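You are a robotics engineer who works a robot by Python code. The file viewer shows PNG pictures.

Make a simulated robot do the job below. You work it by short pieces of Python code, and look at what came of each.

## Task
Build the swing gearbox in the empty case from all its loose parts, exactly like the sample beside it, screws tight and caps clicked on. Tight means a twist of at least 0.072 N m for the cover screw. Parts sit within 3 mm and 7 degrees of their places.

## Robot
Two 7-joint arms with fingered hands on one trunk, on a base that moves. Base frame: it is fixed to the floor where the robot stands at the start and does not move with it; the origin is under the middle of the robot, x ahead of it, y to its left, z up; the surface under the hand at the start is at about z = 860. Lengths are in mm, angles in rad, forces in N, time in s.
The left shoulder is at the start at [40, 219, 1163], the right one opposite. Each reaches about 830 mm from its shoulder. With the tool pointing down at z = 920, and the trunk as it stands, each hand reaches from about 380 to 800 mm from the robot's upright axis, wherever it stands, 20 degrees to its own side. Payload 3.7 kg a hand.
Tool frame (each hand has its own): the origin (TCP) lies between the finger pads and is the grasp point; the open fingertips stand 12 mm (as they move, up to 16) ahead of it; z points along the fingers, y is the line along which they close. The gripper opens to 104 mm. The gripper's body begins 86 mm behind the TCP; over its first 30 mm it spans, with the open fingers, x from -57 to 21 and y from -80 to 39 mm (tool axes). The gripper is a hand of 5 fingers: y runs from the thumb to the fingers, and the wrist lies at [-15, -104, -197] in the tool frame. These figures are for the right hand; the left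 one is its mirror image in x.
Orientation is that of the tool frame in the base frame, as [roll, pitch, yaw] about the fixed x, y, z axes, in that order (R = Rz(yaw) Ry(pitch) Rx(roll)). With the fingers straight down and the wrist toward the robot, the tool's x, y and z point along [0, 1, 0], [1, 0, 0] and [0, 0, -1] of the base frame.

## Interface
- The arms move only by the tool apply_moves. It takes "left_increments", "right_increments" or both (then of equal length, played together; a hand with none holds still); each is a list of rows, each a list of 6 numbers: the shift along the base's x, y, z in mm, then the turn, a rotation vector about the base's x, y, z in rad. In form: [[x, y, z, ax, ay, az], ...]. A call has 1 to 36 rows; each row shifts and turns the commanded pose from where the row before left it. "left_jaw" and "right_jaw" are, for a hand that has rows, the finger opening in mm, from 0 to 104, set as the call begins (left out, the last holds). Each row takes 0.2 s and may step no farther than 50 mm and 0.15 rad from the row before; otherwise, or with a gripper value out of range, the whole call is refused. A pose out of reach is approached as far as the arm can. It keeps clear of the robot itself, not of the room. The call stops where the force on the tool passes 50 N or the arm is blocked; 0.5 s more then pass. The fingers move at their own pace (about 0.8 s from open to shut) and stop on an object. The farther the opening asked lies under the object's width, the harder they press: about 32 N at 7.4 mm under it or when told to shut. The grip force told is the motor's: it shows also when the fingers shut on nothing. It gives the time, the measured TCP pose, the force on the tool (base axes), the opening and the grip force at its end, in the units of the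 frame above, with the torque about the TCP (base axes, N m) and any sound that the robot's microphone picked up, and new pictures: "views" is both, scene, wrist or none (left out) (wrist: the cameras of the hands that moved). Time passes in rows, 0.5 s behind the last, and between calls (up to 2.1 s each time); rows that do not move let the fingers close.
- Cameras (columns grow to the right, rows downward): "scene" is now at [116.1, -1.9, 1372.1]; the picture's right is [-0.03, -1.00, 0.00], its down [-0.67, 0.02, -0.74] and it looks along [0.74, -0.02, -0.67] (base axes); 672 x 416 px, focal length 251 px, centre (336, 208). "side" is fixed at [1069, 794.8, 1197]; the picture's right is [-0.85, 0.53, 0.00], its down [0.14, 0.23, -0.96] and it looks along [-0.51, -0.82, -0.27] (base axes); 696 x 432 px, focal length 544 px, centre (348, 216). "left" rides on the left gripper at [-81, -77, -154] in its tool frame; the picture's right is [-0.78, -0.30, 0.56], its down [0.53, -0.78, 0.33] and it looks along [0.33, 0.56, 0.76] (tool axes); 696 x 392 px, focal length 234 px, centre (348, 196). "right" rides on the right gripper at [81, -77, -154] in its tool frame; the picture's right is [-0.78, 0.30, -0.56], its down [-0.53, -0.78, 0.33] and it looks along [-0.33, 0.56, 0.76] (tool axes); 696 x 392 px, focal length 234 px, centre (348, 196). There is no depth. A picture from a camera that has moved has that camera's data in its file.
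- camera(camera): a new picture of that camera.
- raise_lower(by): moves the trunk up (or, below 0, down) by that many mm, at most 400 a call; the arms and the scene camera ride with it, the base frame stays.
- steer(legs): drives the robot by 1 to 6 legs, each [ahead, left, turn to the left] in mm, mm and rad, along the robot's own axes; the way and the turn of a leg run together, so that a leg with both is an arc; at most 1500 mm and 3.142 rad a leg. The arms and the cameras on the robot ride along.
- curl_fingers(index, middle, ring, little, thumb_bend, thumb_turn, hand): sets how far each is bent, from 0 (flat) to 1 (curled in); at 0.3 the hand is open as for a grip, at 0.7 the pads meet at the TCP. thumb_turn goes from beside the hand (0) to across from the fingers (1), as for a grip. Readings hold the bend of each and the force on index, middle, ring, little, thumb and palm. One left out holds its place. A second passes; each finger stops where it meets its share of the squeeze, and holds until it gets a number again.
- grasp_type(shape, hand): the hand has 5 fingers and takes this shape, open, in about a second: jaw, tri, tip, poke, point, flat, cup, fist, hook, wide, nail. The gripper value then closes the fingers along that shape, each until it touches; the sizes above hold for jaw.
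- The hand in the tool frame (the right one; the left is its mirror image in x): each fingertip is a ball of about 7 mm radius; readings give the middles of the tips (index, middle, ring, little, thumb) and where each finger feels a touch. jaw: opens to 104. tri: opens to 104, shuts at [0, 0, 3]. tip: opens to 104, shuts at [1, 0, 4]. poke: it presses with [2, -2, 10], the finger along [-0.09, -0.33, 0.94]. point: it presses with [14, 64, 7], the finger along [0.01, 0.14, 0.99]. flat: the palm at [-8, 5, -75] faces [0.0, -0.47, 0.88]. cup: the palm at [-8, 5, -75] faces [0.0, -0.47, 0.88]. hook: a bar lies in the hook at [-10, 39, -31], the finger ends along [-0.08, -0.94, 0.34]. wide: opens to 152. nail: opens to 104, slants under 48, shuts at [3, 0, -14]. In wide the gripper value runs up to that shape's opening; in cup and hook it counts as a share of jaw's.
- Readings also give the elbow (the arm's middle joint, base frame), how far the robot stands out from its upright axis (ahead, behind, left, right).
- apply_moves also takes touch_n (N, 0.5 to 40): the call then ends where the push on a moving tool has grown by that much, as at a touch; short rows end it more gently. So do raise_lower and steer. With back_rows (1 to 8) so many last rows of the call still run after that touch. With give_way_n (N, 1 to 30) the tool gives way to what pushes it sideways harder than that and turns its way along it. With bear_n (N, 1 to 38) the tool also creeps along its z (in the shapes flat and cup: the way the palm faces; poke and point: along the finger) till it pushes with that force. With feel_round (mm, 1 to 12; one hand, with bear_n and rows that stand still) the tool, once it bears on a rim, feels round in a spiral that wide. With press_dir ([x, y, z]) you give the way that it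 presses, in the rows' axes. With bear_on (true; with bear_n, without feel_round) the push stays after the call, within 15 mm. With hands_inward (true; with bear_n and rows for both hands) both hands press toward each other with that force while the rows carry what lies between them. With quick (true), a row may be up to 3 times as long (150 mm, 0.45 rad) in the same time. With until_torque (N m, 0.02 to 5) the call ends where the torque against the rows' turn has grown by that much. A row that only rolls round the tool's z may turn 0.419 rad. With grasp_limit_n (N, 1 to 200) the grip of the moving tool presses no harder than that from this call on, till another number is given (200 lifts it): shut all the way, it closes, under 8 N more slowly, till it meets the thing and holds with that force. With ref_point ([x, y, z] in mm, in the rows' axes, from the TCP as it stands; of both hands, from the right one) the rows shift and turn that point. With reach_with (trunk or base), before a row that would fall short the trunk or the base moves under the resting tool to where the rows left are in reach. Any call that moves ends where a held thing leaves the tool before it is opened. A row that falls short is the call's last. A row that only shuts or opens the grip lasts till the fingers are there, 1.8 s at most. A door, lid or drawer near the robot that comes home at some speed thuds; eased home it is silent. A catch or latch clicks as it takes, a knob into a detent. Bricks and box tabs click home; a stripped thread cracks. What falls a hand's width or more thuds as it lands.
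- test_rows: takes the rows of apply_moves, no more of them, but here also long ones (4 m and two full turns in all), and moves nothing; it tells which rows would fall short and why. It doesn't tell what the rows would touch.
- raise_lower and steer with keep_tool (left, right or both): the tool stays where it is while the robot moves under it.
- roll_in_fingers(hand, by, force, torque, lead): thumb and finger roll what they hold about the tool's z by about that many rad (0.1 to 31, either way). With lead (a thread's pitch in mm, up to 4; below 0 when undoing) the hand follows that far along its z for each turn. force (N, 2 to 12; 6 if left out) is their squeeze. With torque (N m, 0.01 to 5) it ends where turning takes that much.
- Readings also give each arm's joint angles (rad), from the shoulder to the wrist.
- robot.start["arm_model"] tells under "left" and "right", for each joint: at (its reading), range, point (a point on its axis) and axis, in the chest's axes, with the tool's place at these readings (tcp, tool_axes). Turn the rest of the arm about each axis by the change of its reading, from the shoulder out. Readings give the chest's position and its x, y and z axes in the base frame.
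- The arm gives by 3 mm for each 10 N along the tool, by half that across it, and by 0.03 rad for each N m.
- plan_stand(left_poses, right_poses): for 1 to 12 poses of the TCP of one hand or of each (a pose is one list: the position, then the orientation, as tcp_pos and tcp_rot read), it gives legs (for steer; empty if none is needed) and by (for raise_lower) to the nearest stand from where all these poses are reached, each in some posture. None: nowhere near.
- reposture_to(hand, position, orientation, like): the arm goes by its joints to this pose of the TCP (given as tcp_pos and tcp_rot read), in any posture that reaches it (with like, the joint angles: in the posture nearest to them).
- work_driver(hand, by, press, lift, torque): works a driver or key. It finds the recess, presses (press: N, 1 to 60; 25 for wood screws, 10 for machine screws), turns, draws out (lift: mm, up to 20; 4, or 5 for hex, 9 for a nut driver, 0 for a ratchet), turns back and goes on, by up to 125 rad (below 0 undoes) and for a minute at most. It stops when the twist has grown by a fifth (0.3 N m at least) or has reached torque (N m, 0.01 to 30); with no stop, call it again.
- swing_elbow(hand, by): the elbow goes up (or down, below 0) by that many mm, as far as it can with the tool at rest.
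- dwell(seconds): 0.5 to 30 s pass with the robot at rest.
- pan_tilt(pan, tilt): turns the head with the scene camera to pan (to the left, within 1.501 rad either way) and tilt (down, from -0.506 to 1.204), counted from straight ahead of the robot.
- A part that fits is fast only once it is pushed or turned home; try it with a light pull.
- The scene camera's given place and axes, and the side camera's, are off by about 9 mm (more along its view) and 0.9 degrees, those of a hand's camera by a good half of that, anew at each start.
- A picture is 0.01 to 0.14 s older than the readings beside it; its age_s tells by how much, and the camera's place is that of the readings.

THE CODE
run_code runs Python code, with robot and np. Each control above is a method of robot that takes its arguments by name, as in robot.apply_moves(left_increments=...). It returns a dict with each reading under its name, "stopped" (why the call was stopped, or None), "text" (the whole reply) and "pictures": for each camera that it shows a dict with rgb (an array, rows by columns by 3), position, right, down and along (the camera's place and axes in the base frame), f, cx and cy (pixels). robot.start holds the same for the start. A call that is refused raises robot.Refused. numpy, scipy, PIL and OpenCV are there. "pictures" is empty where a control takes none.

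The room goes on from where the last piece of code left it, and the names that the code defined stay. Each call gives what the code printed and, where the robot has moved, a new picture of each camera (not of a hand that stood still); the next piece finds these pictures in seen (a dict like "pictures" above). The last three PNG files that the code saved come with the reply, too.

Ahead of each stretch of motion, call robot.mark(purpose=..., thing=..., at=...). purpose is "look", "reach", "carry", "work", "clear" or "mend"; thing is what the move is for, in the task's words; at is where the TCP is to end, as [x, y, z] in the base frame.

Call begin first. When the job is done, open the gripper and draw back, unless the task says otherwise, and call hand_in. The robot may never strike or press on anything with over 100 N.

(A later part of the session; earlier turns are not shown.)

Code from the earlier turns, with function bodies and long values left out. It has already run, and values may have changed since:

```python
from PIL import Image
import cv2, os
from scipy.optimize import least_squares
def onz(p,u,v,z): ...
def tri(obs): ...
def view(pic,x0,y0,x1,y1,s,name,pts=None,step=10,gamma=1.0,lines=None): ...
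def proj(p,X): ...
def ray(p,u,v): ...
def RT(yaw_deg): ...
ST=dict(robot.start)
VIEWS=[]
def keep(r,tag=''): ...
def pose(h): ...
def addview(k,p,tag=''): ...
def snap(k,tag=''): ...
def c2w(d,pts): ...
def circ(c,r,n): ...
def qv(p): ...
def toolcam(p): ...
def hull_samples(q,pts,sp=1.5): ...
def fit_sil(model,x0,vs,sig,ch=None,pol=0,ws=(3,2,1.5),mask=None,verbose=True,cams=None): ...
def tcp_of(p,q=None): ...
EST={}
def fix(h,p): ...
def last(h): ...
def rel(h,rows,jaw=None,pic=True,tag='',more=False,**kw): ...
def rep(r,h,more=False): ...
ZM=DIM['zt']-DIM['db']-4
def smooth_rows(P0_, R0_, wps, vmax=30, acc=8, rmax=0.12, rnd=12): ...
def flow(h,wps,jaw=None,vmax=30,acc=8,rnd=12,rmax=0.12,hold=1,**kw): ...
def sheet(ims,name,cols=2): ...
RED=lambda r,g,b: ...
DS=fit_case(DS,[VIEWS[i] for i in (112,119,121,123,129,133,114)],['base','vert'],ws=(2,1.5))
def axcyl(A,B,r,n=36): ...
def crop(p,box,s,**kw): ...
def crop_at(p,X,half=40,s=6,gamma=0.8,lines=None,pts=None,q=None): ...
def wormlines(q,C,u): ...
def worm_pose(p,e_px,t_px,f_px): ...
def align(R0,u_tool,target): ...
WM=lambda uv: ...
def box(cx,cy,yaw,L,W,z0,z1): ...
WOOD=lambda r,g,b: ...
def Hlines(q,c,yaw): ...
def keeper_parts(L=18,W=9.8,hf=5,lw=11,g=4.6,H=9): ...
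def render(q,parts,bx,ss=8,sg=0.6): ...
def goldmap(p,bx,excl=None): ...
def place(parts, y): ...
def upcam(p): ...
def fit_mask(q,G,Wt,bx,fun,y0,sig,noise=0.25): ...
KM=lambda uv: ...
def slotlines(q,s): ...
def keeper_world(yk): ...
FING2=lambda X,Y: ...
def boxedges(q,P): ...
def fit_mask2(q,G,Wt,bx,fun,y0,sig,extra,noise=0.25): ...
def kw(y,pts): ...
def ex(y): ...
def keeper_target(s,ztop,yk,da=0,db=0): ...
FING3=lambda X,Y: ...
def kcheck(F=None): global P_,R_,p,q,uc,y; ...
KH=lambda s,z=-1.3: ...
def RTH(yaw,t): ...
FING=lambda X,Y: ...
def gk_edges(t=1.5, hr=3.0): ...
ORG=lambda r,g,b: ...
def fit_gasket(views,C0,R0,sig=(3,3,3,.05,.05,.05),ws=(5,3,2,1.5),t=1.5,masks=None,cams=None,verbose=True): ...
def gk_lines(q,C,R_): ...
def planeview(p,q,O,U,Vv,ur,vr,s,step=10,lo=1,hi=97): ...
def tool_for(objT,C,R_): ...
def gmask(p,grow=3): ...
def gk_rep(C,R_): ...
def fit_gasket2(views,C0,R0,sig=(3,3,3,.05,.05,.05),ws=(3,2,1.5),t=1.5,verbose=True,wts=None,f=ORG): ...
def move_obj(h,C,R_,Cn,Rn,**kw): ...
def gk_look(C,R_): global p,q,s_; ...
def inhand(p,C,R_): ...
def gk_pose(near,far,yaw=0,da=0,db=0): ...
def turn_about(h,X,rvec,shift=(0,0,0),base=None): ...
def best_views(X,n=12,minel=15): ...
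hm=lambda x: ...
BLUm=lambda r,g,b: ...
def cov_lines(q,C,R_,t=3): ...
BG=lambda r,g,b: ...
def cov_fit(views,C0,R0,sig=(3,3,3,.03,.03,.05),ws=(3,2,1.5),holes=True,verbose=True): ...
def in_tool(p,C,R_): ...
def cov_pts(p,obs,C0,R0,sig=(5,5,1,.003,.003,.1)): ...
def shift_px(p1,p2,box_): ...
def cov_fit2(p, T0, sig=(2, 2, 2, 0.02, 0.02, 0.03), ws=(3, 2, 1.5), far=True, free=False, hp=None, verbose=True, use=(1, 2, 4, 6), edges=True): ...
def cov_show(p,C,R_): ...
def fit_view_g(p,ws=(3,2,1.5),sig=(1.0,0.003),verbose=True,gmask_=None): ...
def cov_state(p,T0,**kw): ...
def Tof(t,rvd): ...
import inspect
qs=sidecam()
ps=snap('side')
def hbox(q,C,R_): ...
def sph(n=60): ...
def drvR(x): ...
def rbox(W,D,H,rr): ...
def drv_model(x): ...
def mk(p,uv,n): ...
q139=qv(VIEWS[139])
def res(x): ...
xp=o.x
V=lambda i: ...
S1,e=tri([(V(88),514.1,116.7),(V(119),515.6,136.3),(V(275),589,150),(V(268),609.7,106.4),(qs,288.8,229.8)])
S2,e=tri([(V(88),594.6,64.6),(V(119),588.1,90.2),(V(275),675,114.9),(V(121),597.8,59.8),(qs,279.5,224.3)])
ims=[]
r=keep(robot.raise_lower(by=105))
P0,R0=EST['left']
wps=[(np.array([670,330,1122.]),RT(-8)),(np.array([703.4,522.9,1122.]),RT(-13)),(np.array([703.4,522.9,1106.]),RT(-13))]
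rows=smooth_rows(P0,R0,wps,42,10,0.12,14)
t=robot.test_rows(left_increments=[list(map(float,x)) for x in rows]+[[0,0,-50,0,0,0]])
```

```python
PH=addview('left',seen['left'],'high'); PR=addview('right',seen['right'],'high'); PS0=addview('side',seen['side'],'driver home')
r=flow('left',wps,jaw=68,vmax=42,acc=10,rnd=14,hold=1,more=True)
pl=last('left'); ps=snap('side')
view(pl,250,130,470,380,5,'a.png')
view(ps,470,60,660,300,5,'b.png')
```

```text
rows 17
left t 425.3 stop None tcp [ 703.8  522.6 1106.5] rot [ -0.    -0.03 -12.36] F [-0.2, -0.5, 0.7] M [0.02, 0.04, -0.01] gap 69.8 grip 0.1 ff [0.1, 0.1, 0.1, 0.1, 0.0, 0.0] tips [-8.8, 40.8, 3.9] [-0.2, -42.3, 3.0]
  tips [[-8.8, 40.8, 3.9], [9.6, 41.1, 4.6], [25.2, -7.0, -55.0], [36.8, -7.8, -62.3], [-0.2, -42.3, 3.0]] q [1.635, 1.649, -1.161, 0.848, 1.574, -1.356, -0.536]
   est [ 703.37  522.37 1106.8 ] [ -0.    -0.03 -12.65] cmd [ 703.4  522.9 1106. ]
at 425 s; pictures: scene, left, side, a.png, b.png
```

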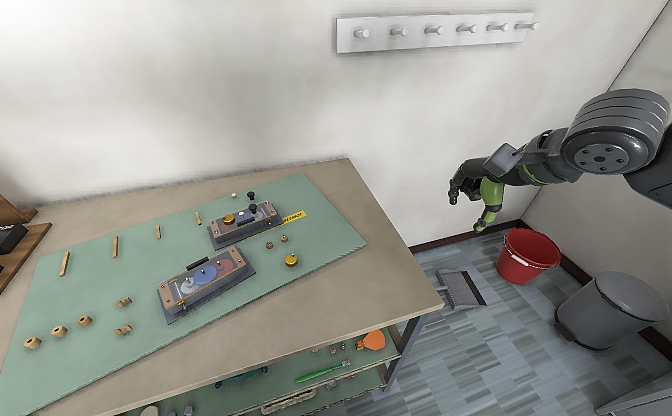

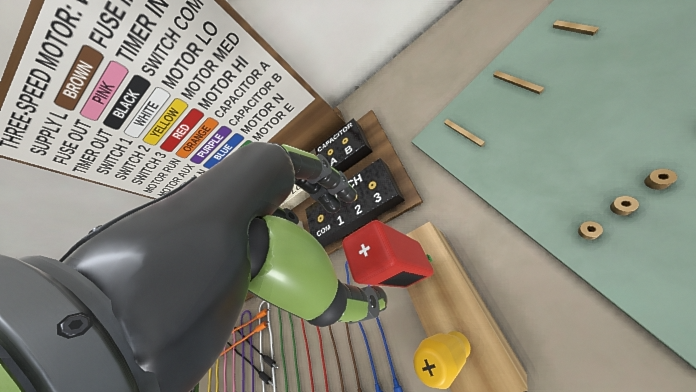

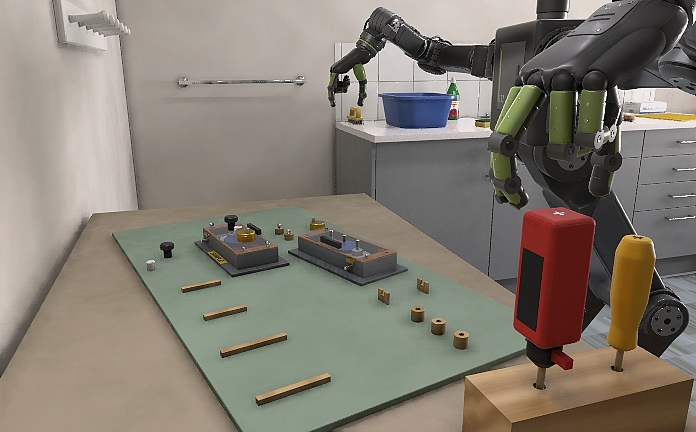

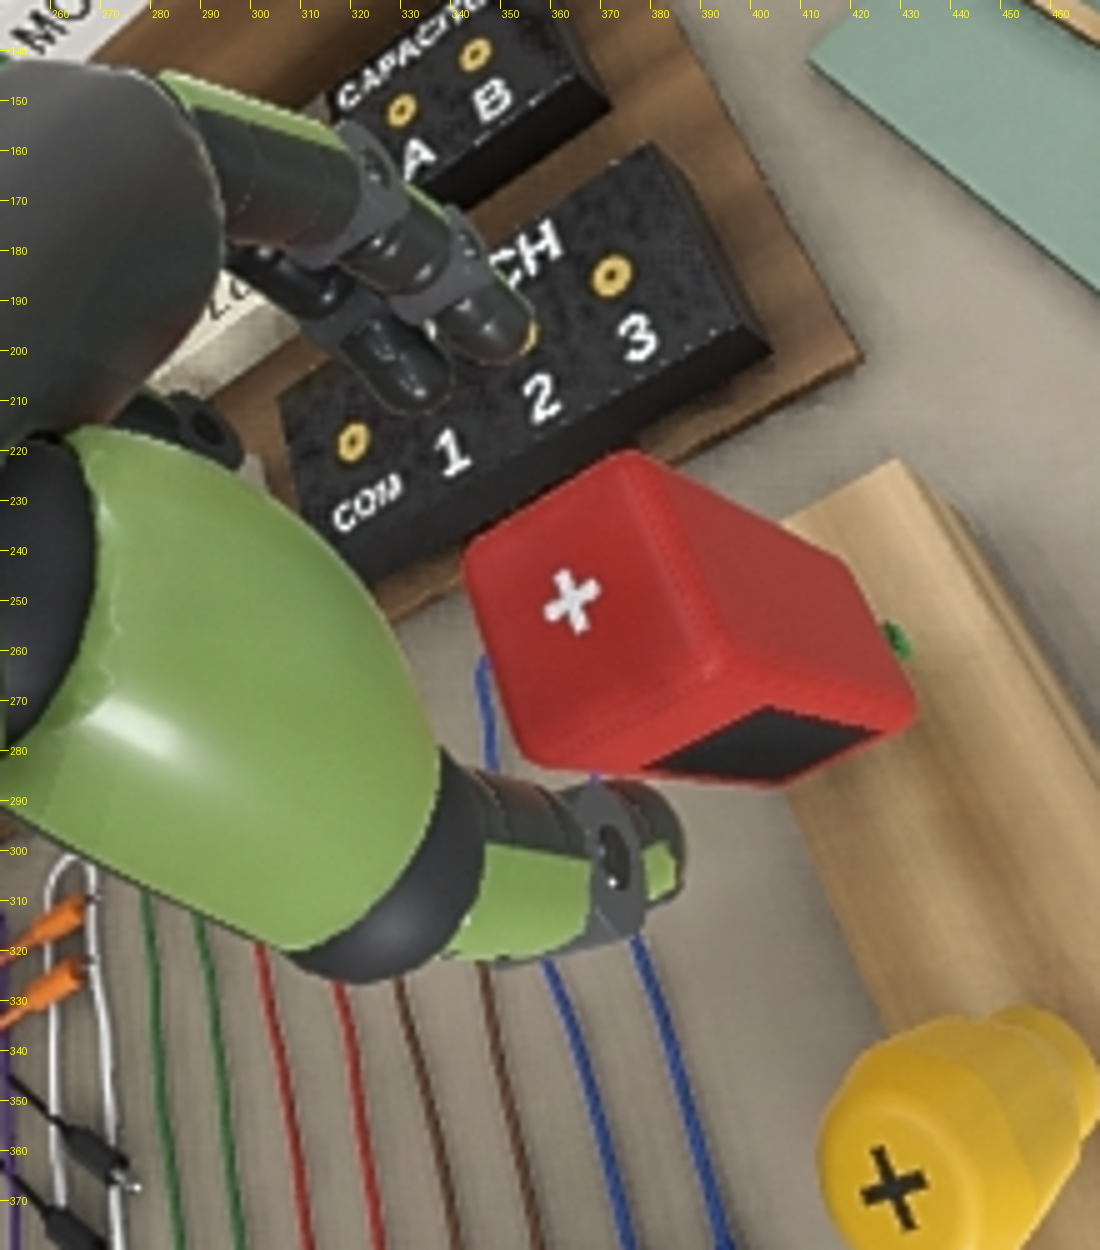

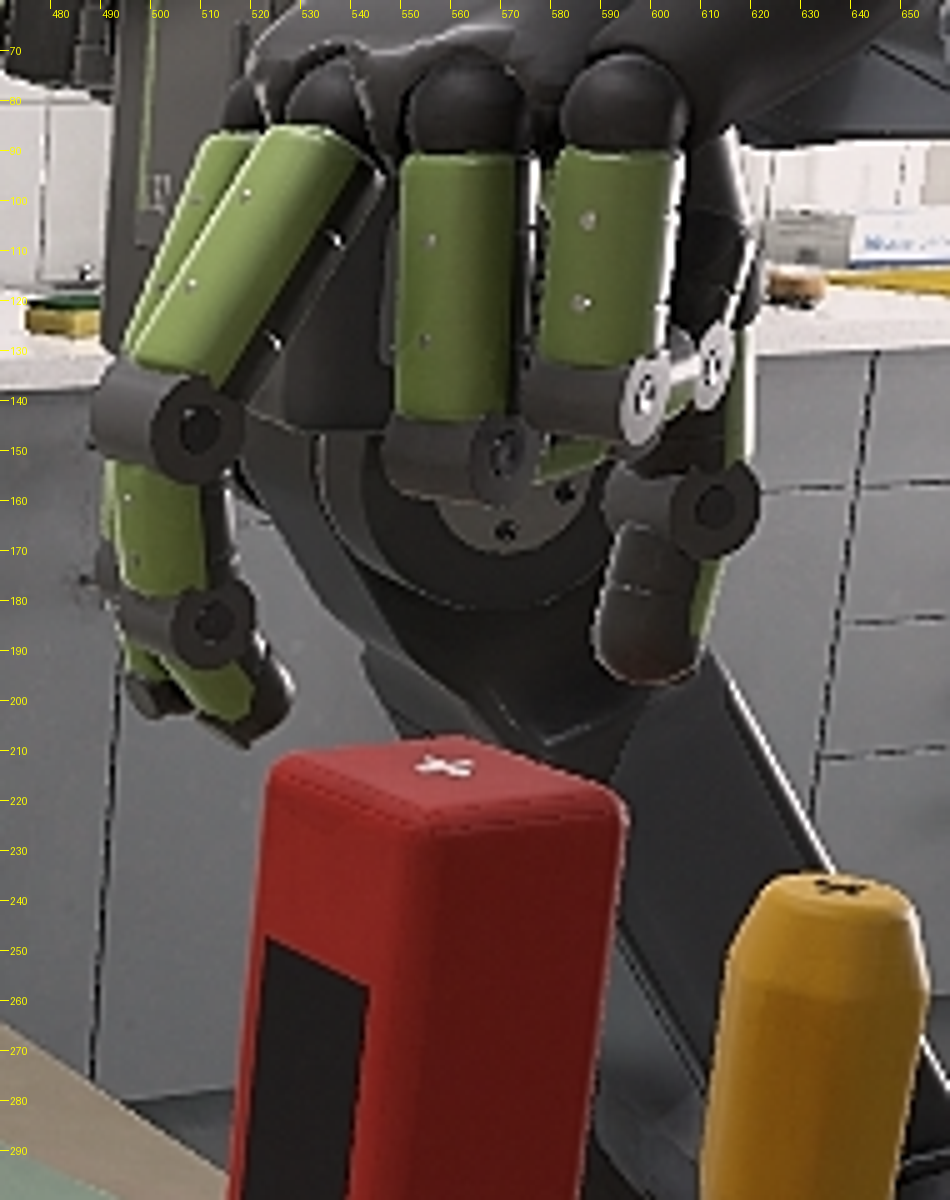

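```python
ql=qv(pl)
def res(x):
    R_=drvR(x); C=x[:3]; W,pw,z1,z2,H=x[6:11]
    f=lambda P_: np.array(P_,float)@R_.T+C
    r=[]
    r.append(proj(qs,f([[W/2,-pw,z1],[W/2,pw,z1],[W/2,pw,z2],[W/2,-pw,z2]]))-[[523.3,247],[544,257.5],[536,332],[516.7,318.5]]+x[11:13])
    r.append(0.5*(proj(q139,f([[-W/2,-pw,z1],[-W/2,pw,z1],[-W/2,pw,z2],[-W/2,-pw,z2]]))-[[211.5,50],[204.5,53.7],[247.5,86.7],[255,84.5]]))
    r.append(proj(ql,f([[-W/2,-pw,z1],[-W/2,pw,z1],[-W/2,pw,z2],[-W/2,-pw,z2],[0,0,0]]))-[[403.8,271],[378,283.3],[405,286.3],[426.6,276.3],[364.4,250.2]])
    r.append(proj(qs,f([[0,0,0],[0,0,-H]]))-[[558.7,213.2],[540.3,386]]+x[11:13])
    r.append(0.5*(proj(q139,f([[0,0,0],[0,0,-H]]))-[[189.5,16.5],[288.5,99.5]]))
    return np.r_[np.concatenate(r).ravel()/0.6,x[3]/0.03,x[4]/0.03,x[11:13]/1.0]
o=least_squares(res,np.r_[xp,0,0],x_scale=[1,1,1,.01,.01,.01,1,1,1,1,1,1,1]); xp2=o.x
print(xp2,np.degrees(xp2[3:6])); print((o.fun*0.6).round(1))
Rd=drvR(xp2); print('hole',xp2[:3]-Rd[:,2]*xp2[10]); print('tcp by cam',tcp_of(pl)[0])
x0=np.r_[xp2[:3]-Rd[:,2]*55,xp2[3:6],44,44,110,5]
print(RED(200.,40.,40.),RED(100.,100.,100.))
xd=fit_sil(drv_model,x0,[pl,ps],[.5,.5,2,.005,.005,.01,1,3,5,2],ch=None,pol=0,ws=(3,2,1.5),cams=[ql,qs])
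ims=[]
for p,q in ((pl,ql),(ps,qs)):
    uv,_=hull_samples(q,drv_model(xd),4); u,v=proj(q,xd[:3])[0]; x0_=int(max(0,u-80)); y0_=int(max(0,v-80))
    ims.append(crop(p,(x0_,y0_,x0_+160,y0_+160),5.5,pts=np.vstack([uv,proj(q,xp2[:3]-Rd[:,2]*xp2[10])])))
sheet(ims,'a.png',2)
# ring finger's lowest point
Pt,Rt=tcp_of(pl)
for u,v in ((565,160),(585,156),(600,149)):
    d=ray(qs,u,v); o_=Rt.T@(qs['position']-Pt); d_=Rt.T@d
    print([ (o_+d_*(xx-o_[0])/d_[0]).round(1) for xx in (26,42)])
```

```text
[ 702.71  524.06 1085.96   -0.     -0.     -0.24   42.9    13.15  -30.4   -94.2   155.91   -2.4    -0.1 ] [ -0.14  -0.22 -13.47]
[-0.1  0.1 -0.   0.   0.1  0.1 -0.2 -0.3 -0.1 -0.1 -0.4  0.2 -0.2  0.3  0.4  0.3 -0.2 -0.   0.1 -0.   0.  -0.3 -0.2 -0.1  0.5 -0.8  1.   0.1  0.2 -0.  -0.2
 -0.  -0.   0.4 -0.  -0.1 -1.4 -0.1]
hole [703.32 523.69 930.06]
tcp by cam [ 702.91  521.44 1108.16]
160.0 0.0
[ 703.14  524.06 1031.56   -0.02   -0.01   -0.21   41.78   40.15  108.19    4.82] n 343 med px 0.36
[array([ 26. ,  22.5, -25.7]), array([ 42. ,  36.6, -29. ])]
[array([ 26. ,   4.9, -27.6]), array([ 42. ,  19.9, -30.8])]
[array([ 26. ,  -8.1, -32.1]), array([ 42. ,   7.5, -35.1])]
at 425 s; pictures: a.png
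```

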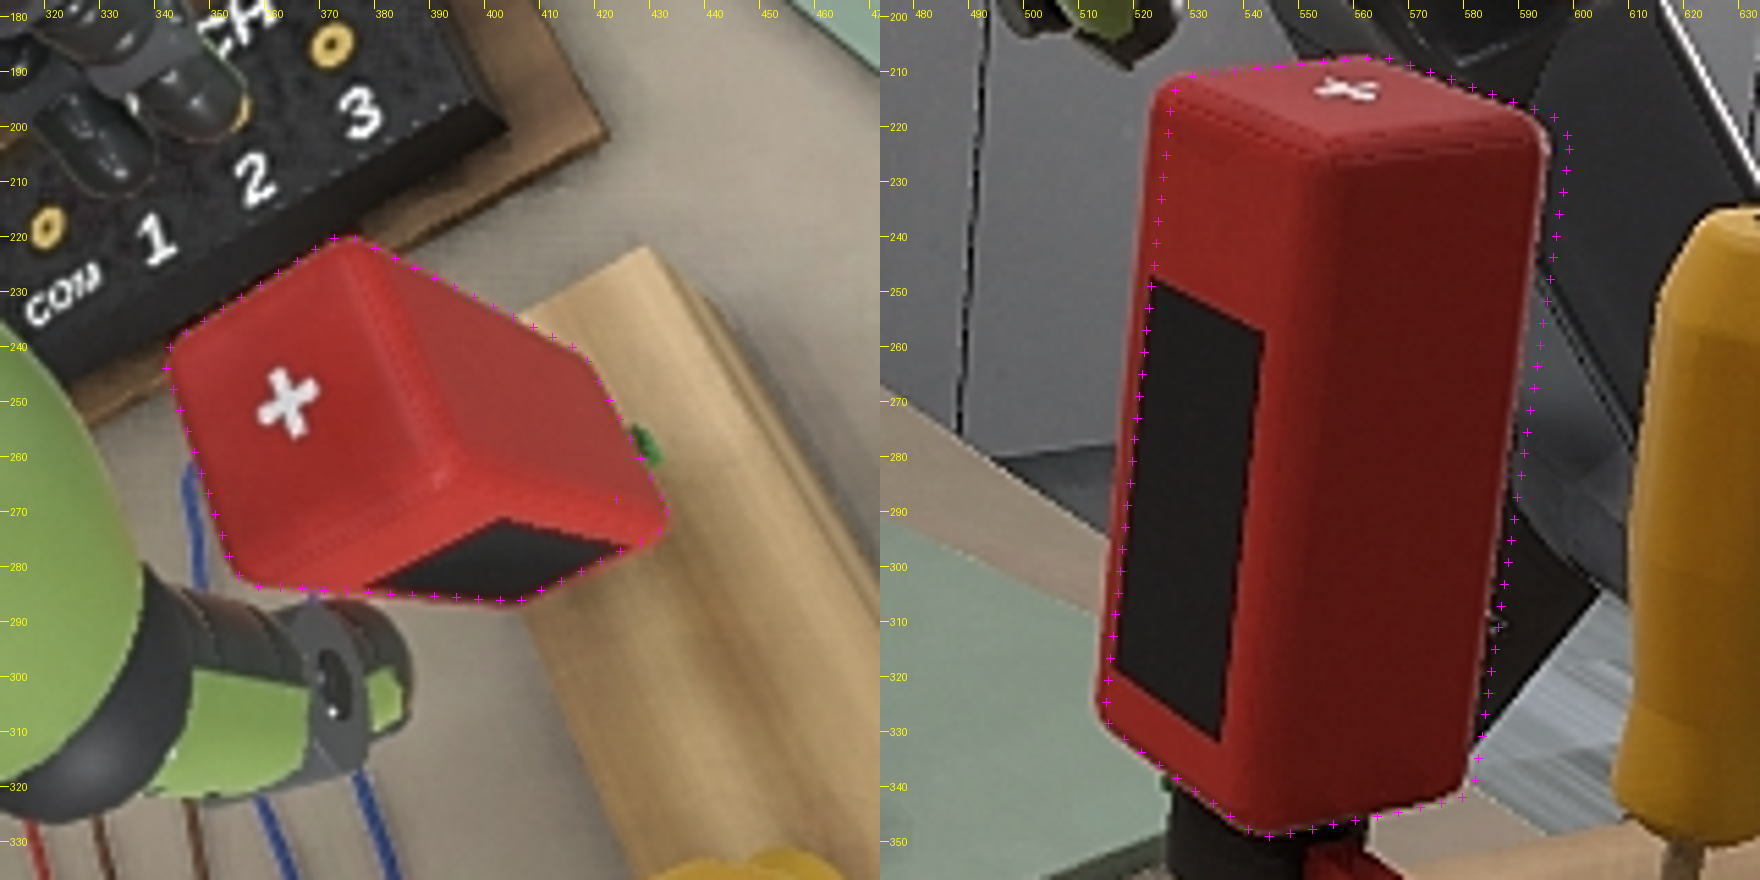

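```python
tc=toolcam('left') if True else None
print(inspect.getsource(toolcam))
Bx=rbox(40,42,108,5)
for dx,d in ((0,22),(-3.5,45),(0,55),(8,55),(3,22)):
    pts=Bx+[dx,0,-d+54]
    uv=proj(tc,pts).astype(np.float32); hull=cv2.convexHull(uv)
    out=[]
    for L in (175,185,195,205,215,225):
        t=proj(tc,np.array([dx,0,-d+L]))[0]; out.append((L,round(-cv2.pointPolygonTest(hull,(float(t[0]),float(t[1])),True),1)))
    print(dx,d,out)
```

```text
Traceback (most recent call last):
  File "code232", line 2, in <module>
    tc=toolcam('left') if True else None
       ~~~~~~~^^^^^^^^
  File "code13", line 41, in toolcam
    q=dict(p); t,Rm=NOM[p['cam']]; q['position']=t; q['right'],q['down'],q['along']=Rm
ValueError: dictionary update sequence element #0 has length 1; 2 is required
at 425 s; pictures: none, as the robot has not moved
```

```python
tc=toolcam(pl)
Bx=rbox(40,42,108,5)
for dx,d in ((0,22),(-3.5,45),(0,55),(8,55),(3,22)):
    pts=Bx+[dx,0,-d+54]
    uv=proj(tc,pts).astype(np.float32); hull=cv2.convexHull(uv)
    out=[]
    for L in (175,185,195,205,215,225):
        t=proj(tc,np.array([dx,0,-d+L]))[0]; out.append((L,round(-cv2.pointPolygonTest(hull,(float(t[0]),float(t[1])),True),1)))
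    print(dx,d,out)
```

```text
0 22 [(175, -2.2), (185, 0.3), (195, 2.7), (205, 5.1), (215, 7.4), (225, 9.7)]
-3.5 45 [(175, -1.2), (185, 1.7), (195, 4.6), (205, 7.3), (215, 9.9), (225, 12.3)]
0 55 [(175, 0.8), (185, 3.9), (195, 6.9), (205, 9.8), (215, 12.6), (225, 15.2)]
8 55 [(175, 2.9), (185, 6.1), (195, 9.1), (205, 12.1), (215, 14.9), (225, 17.5)]
3 22 [(175, -1.4), (185, 1.0), (195, 3.5), (205, 5.9), (215, 8.2), (225, 10.4)]
at 425 s; pictures: none, as the robot has not moved
```

```python
fix('left',pl); P0,R0=EST['left']
Ctop=0.5*(xp2[:3]+(xd[:3]+drvR(xd)[:,2]*xd[8]/2)); Cg=np.array([702.9,524.2,1085.9-45])
print(Ctop)
Rg=RT(-13); Pg=Cg-Rg@np.array([-3.5,-0.5,0]); print(Pg,Pg-P0)
robot.mark(purpose='reach',thing='electric screwdriver',at=[float(v) for v in Pg])
r=flow('left',[(np.r_[Pg[:2],P0[2]-14],Rg),(np.r_[Pg[:2],Pg[2]+27],Rg)],vmax=14,acc=5,rnd=4,hold=1)
pl=last('left'); ps=snap('side'); ql=qv(pl); fix('left',pl)
xd2=fit_sil(drv_model,np.r_[xd[:6],42,40,108,5],[pl],[2,2,.3,.003,.003,.02,.05,.05,.1,.05],ch=RED,pol=-1,ws=(3,2,1.5),mask=mk)
Pt,Rt=EST['left']; print('top in tool',Rt.T@(xd2[:3]+drvR(xd2)[:,2]*54-Pt))
uv,_=hull_samples(ql,drv_model(xd2),4)
view(pl,280,150,450,320,6,'a.png',pts=uv)
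view(ps,480,120,640,300,6,'b.png')
```

```text
fix left [ 702.91  521.44 1108.16] [ -0.01  -0.05 -12.46]
[ 702.66  524.52 1085.81]
[ 704.17  527.5  1040.9 ] [  1.27   6.06 -67.26]
rows 6
left t 426.8 stop None tcp [ 704.6  531.1 1067.5] rot [ -0.05   0.1  -13.4 ] F [0.5, -0.1, -0.6] M [-0.07, 0.04, -0.01] gap 69.8 grip 0.2 ff [0.1, 0.0, 0.0, 0.0, 0.0, 0.0] tips [-8.8, 40.8, 3.9] [-0.2, -42.3, 3.0]
   est [ 704.42  528.88 1068.04] [ -0.09   0.09 -13.25] cmd [ 704.17  527.5  1067.9 ]
fix left [ 704.56  528.51 1068.77] [ -0.24   0.21 -13.43]
[ 702.73  523.73 1031.88   -0.02   -0.02   -0.23   42.04   40.01  107.98    4.98] n 119 med px 0.27
top in tool [ -4.23  -1.79 -17.07]
at 427 s; pictures: scene, left, side, a.png, b.png
```

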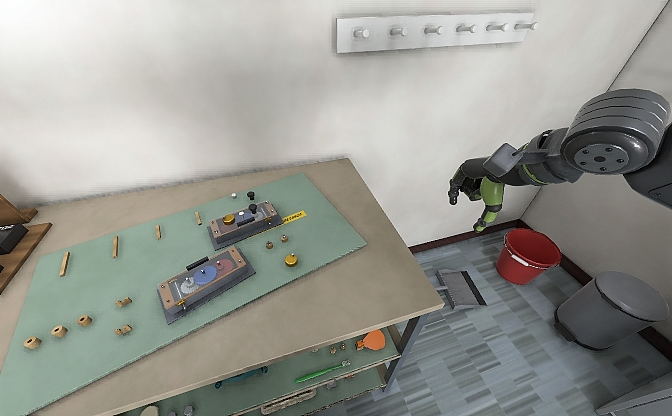

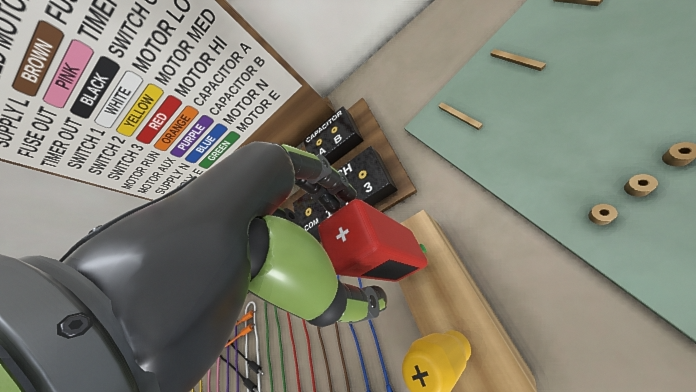

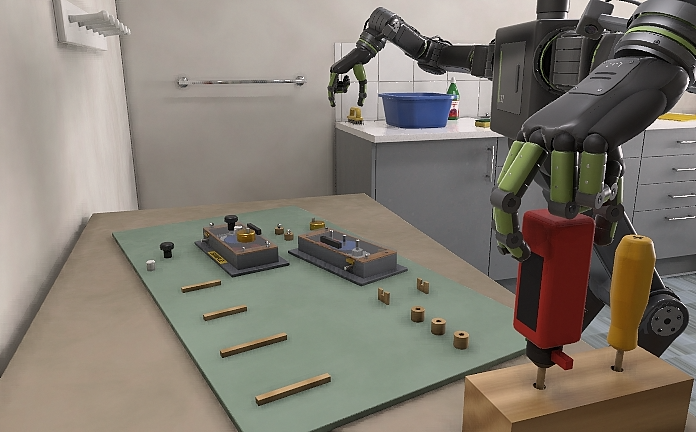

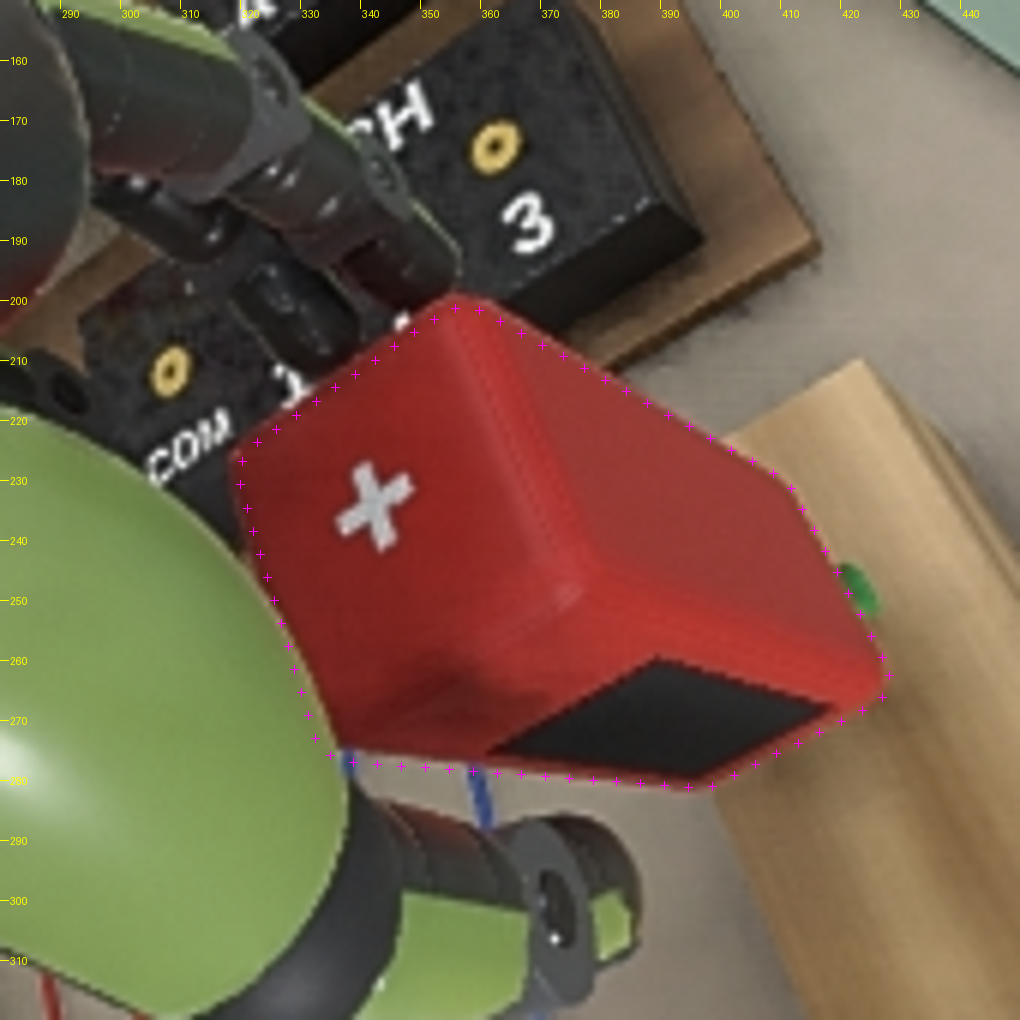

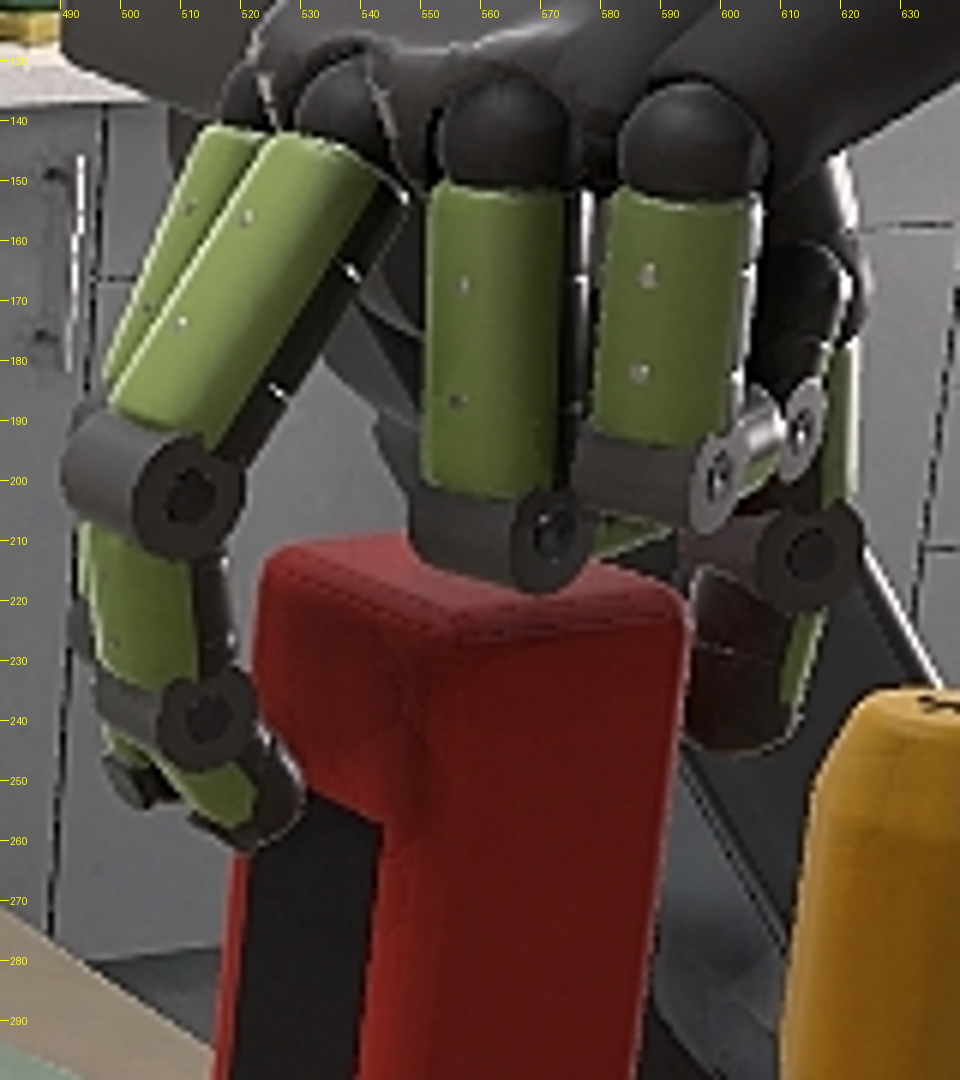

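```python
DP=np.array([[-21.45,-13.15,-30.4],[-21.45,13.15,-30.4],[-21.45,13.15,-94.2],[-21.45,-13.15,-94.2],[0,0,0]])
def drv_pts(q,obs,x0,sig):
    def res(x): return np.r_[((proj(q,DP[[k for k,_ in obs]]@drvR(x).T+x[:3])-[o for _,o in obs])/0.4).ravel(),(x-x0)/np.array(sig)]
    o=least_squares(res,x0,x_scale=[1,1,1,.01,.01,.01]); print(o.x[:3],np.degrees(o.x[3:]),(o.fun[:-6]*.4).round(1)); return o.x
xx=drv_pts(ql,[(0,(390,259.3)),(1,(361,275)),(2,(395,280.3)),(3,(418.7,267.7)),(4,(342.3,234.3))],xp2[:6],[3,3,.7,.006,.006,.03])
print('top in tool',Rt.T@(xx[:3]-Pt), 'grip pt',Rt.T@(xx[:3]-48*drvR(xx)[:,2]-Pt))
```

```text
[ 704.4   524.78 1086.04] [ -0.2   -0.18 -12.5 ] [-0.2 -0.  -0.   0.4  0.  -0.2  0.   0.   0.3 -0.2]
top in tool [ -3.74   0.66 -17.26] grip pt [-3.65  0.99 30.75]
at 427 s; pictures: none, as the robot has not moved
```

```python
Pt,Rt=EST['left']; print(Pt, pose('left')[0], ST.get('clock'))
d=Rt@np.array([0,1.2,0]); 
robot.mark(purpose='reach',thing='electric screwdriver',at=[float(Pt[0]+d[0]),float(Pt[1]+d[1]),float(Pt[2]-28)])
r=rel('left',[[d[0],d[1],-4]]+[[0,0,-5]]*4+[[0,0,-4],[0,0,0]],touch_n=4,more=True)
pl=last('left'); ps=snap('side'); ql=qv(pl); fix('left',pl)
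view(pl,280,150,450,320,6,'a.png')
view(ps,480,150,640,400,5,'b.png')
```

```text
[ 704.56  528.51 1068.77] [ 704.6  531.1 1067.5] 426.8
left t 428.4 stop None tcp [ 706.4  526.7 1038.2] rot [ -0.16   0.11 -13.51] F [-0.9, 0.3, -0.5] M [-0.02, 0.04, 0.01] gap 69.8 grip 0.1 ff [0.0, 0.1, 0.0, 0.0, 0.0, 0.1] tips [-8.8, 40.8, 3.9] [-0.2, -42.3, 3.0]
  tips [[-8.8, 40.8, 3.9], [9.6, 41.1, 4.6], [25.2, -7.0, -55.0], [36.8, -7.8, -62.3], [-0.2, -42.3, 3.0]] q [1.522, 1.691, -1.391, 0.85, 1.85, -1.133, -0.623]
   est [ 705.96  527.08 1039.88] [ -0.2    0.18 -13.48] cmd [ 705.73  528.23 1040.77]
fix left [ 705.83  525.95 1040.38] [ -0.18   0.19 -13.51]
at 428 s; pictures: scene, left, side, a.png, b.png
```

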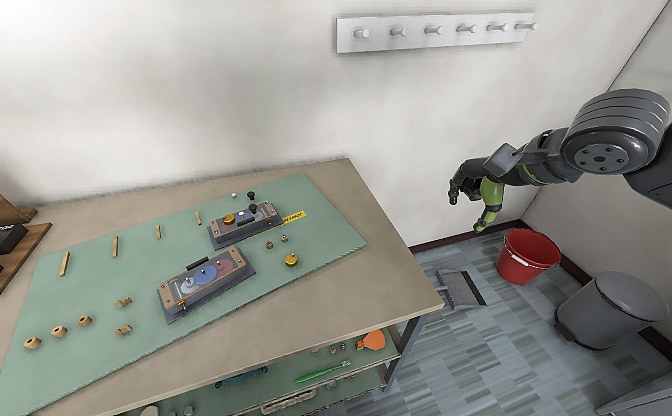

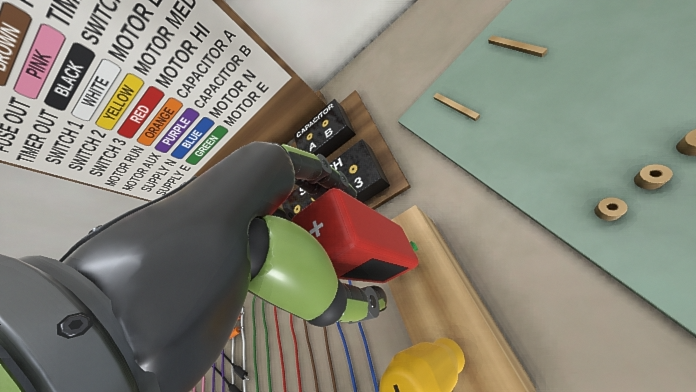

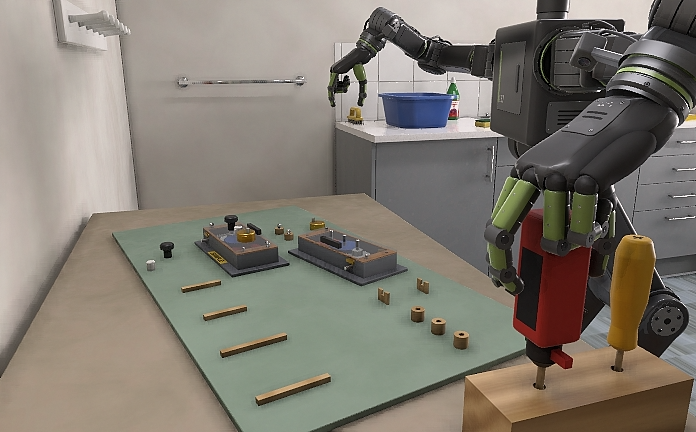

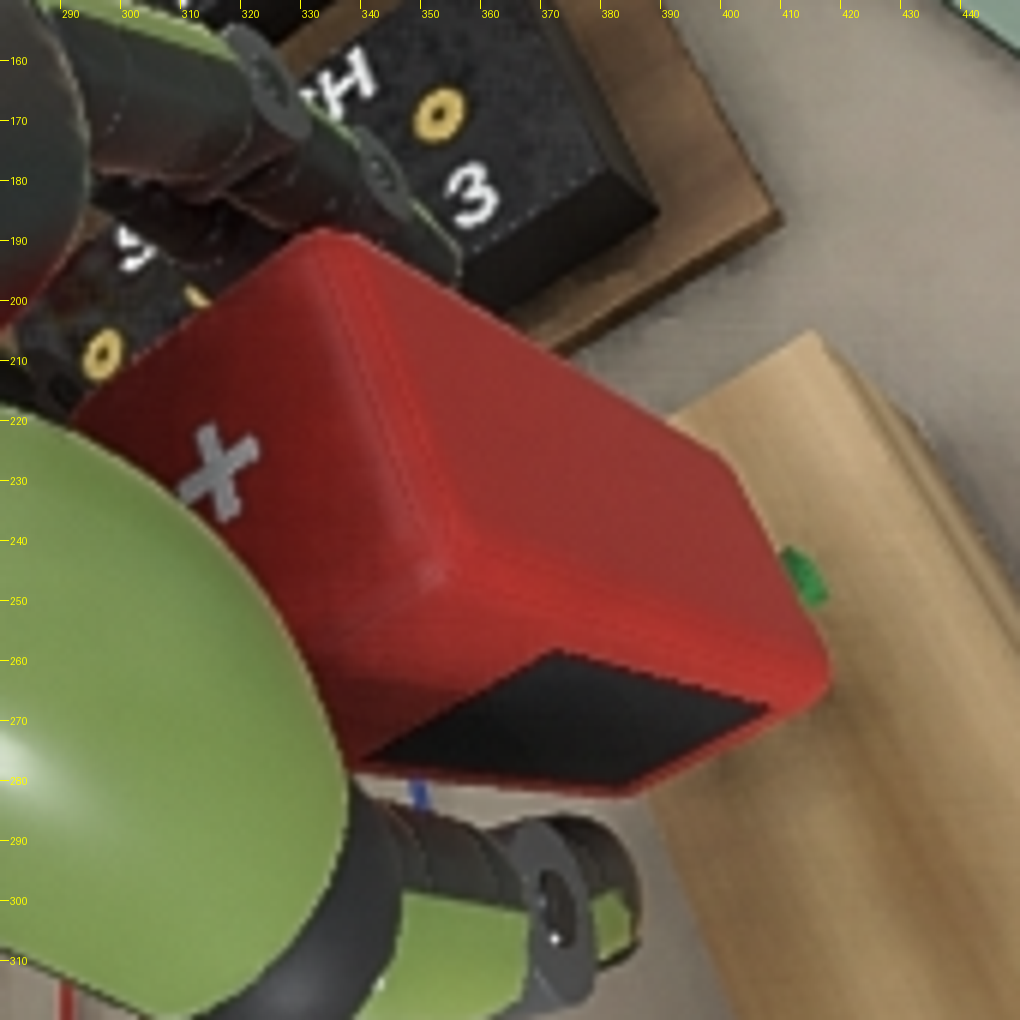

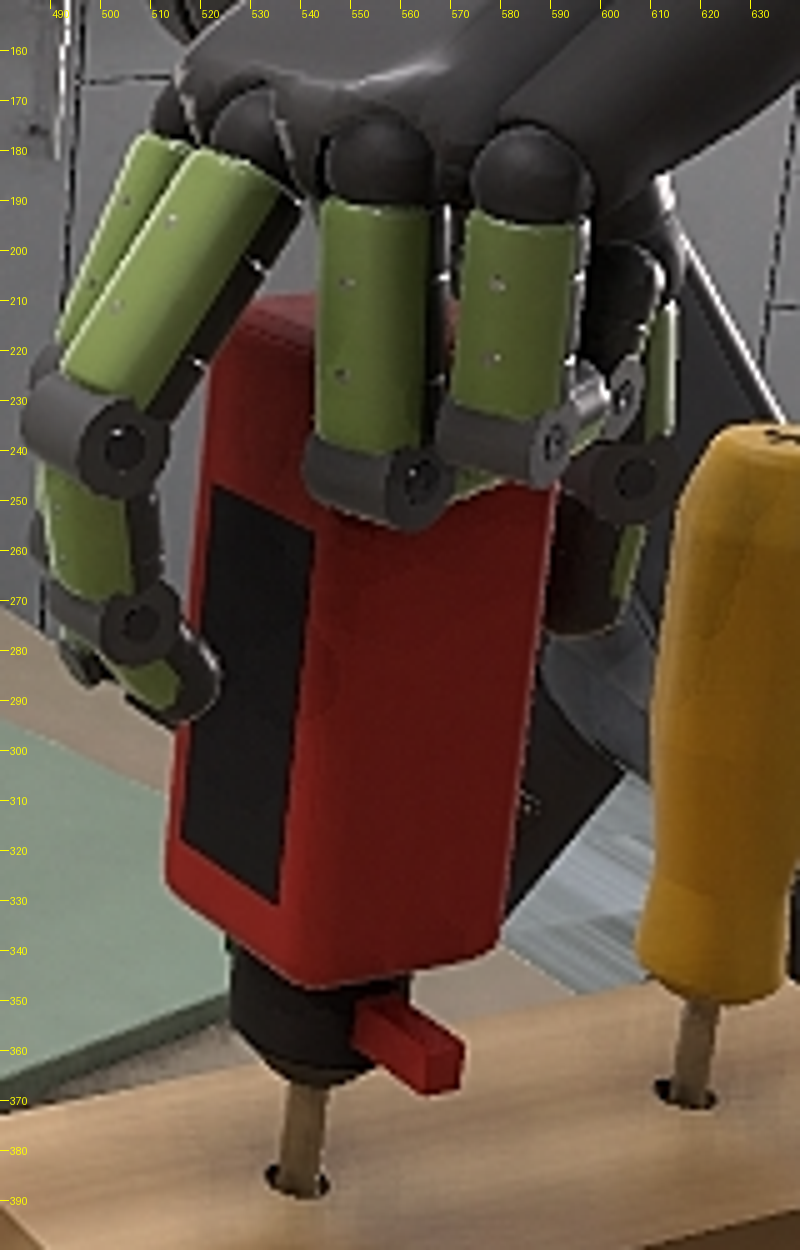

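```python
Pt,Rt=EST['left']
xx2=drv_pts(ql,[(0,(372.7,258.3)),(1,(339.3,276.8)),(2,(383.3,280.8)),(3,(408.5,268)),(4,(316.3,228.5))],xx,[3,3,.7,.03,.03,.05])
print('top in tool',Rt.T@(xx2[:3]-Pt), 'grip pt',Rt.T@(xx2[:3]-48*drvR(xx2)[:,2]-Pt),'hole',xx2[:3]-156*drvR(xx2)[:,2], 'axis in tool',Rt.T@drvR(xx2)[:,2])
print(shift_px(PS0,ps,(508,300,585,392)))
sheet([crop(p_,(500,290,600,400),8) for p_ in (PS0,ps)],'a.png',2)
```

```text
[ 702.49  522.87 1086.22] [ -0.23  -0.47 -13.41] [-0.5  0.1  0.5 -0.2 -0.5  0.3  0.4 -0.2  0.   0.1]
top in tool [ -3.93  -2.66 -45.82] grip pt [-3.86 -2.09  2.18] hole [703.76 522.24 930.23] axis in tool [-0.   -0.01 -1.  ]
[-0.43 -0.59]
at 428 s; pictures: a.png
```

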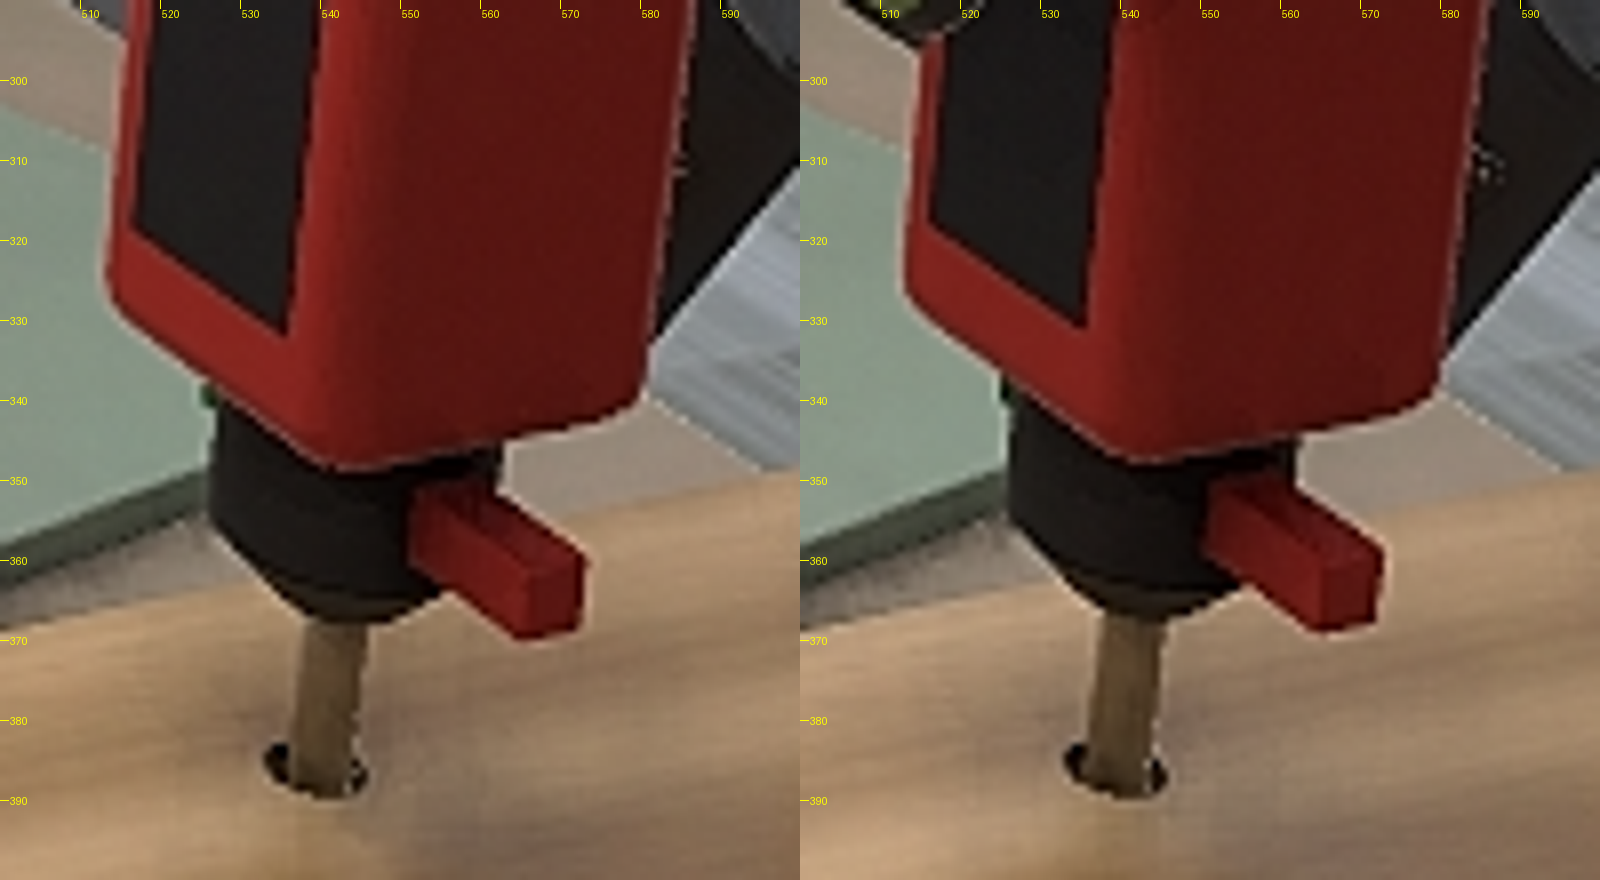

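```python
robot.mark(purpose='reach',thing='electric screwdriver',at=[float(v) for v in EST['left'][0]])
r=rel('left',[[0,0,0]]*4,jaw=0,grasp_limit_n=200,more=True)
DHOME=dict(est=tcp_of(last('left')),pose=pose('left'),view=last('left')['id'],q=list(ST['left_joint angles']))
pl=last('left'); ps=snap('side'); DHOME['side']=ps['id']; fix('left',pl)
view(pl,280,150,450,320,6,'a.png')
view(ps,480,150,640,400,5,'b.png')
```

```text
left t 430.7 stop None tcp [ 706.2  526.9 1038.3] rot [ -0.05   0.1  -13.4 ] F [-0.7, -0.5, 0.2] M [0.03, 0.01, 0.02] gap 28.9 grip 32.0 ff [16.3, 15.2, 0.0, 0.0, 31.4, 0.1] tips [-8.3, 22.0, 3.6] [-0.5, -28.3, 3.6]
  tips [[-8.3, 22.0, 3.6], [8.6, 22.1, 3.5], [24.0, -6.8, -61.9], [36.1, -8.0, -66.0], [-0.5, -28.3, 3.6]] q [1.522, 1.691, -1.391, 0.85, 1.848, -1.133, -0.623]
  extra {'left_mean force': [0.01, 0.22, 0.14], 'left_touch': [[-9.1, 18.2, 3.8], [9.2, 18.3, 4.6], None, None, [0.1, -24.1, 2.3]], 'right_mean force': [0.04, 0.13, -0.16]}
   est [ 705.9   526.33 1039.79] [ -0.13   0.17 -13.47] cmd [ 705.83  525.95 1040.38]
fix left [ 705.68  526.26 1040.49] [ -0.16   0.2  -13.49]
at 431 s; pictures: scene, left, side, a.png, b.png
```

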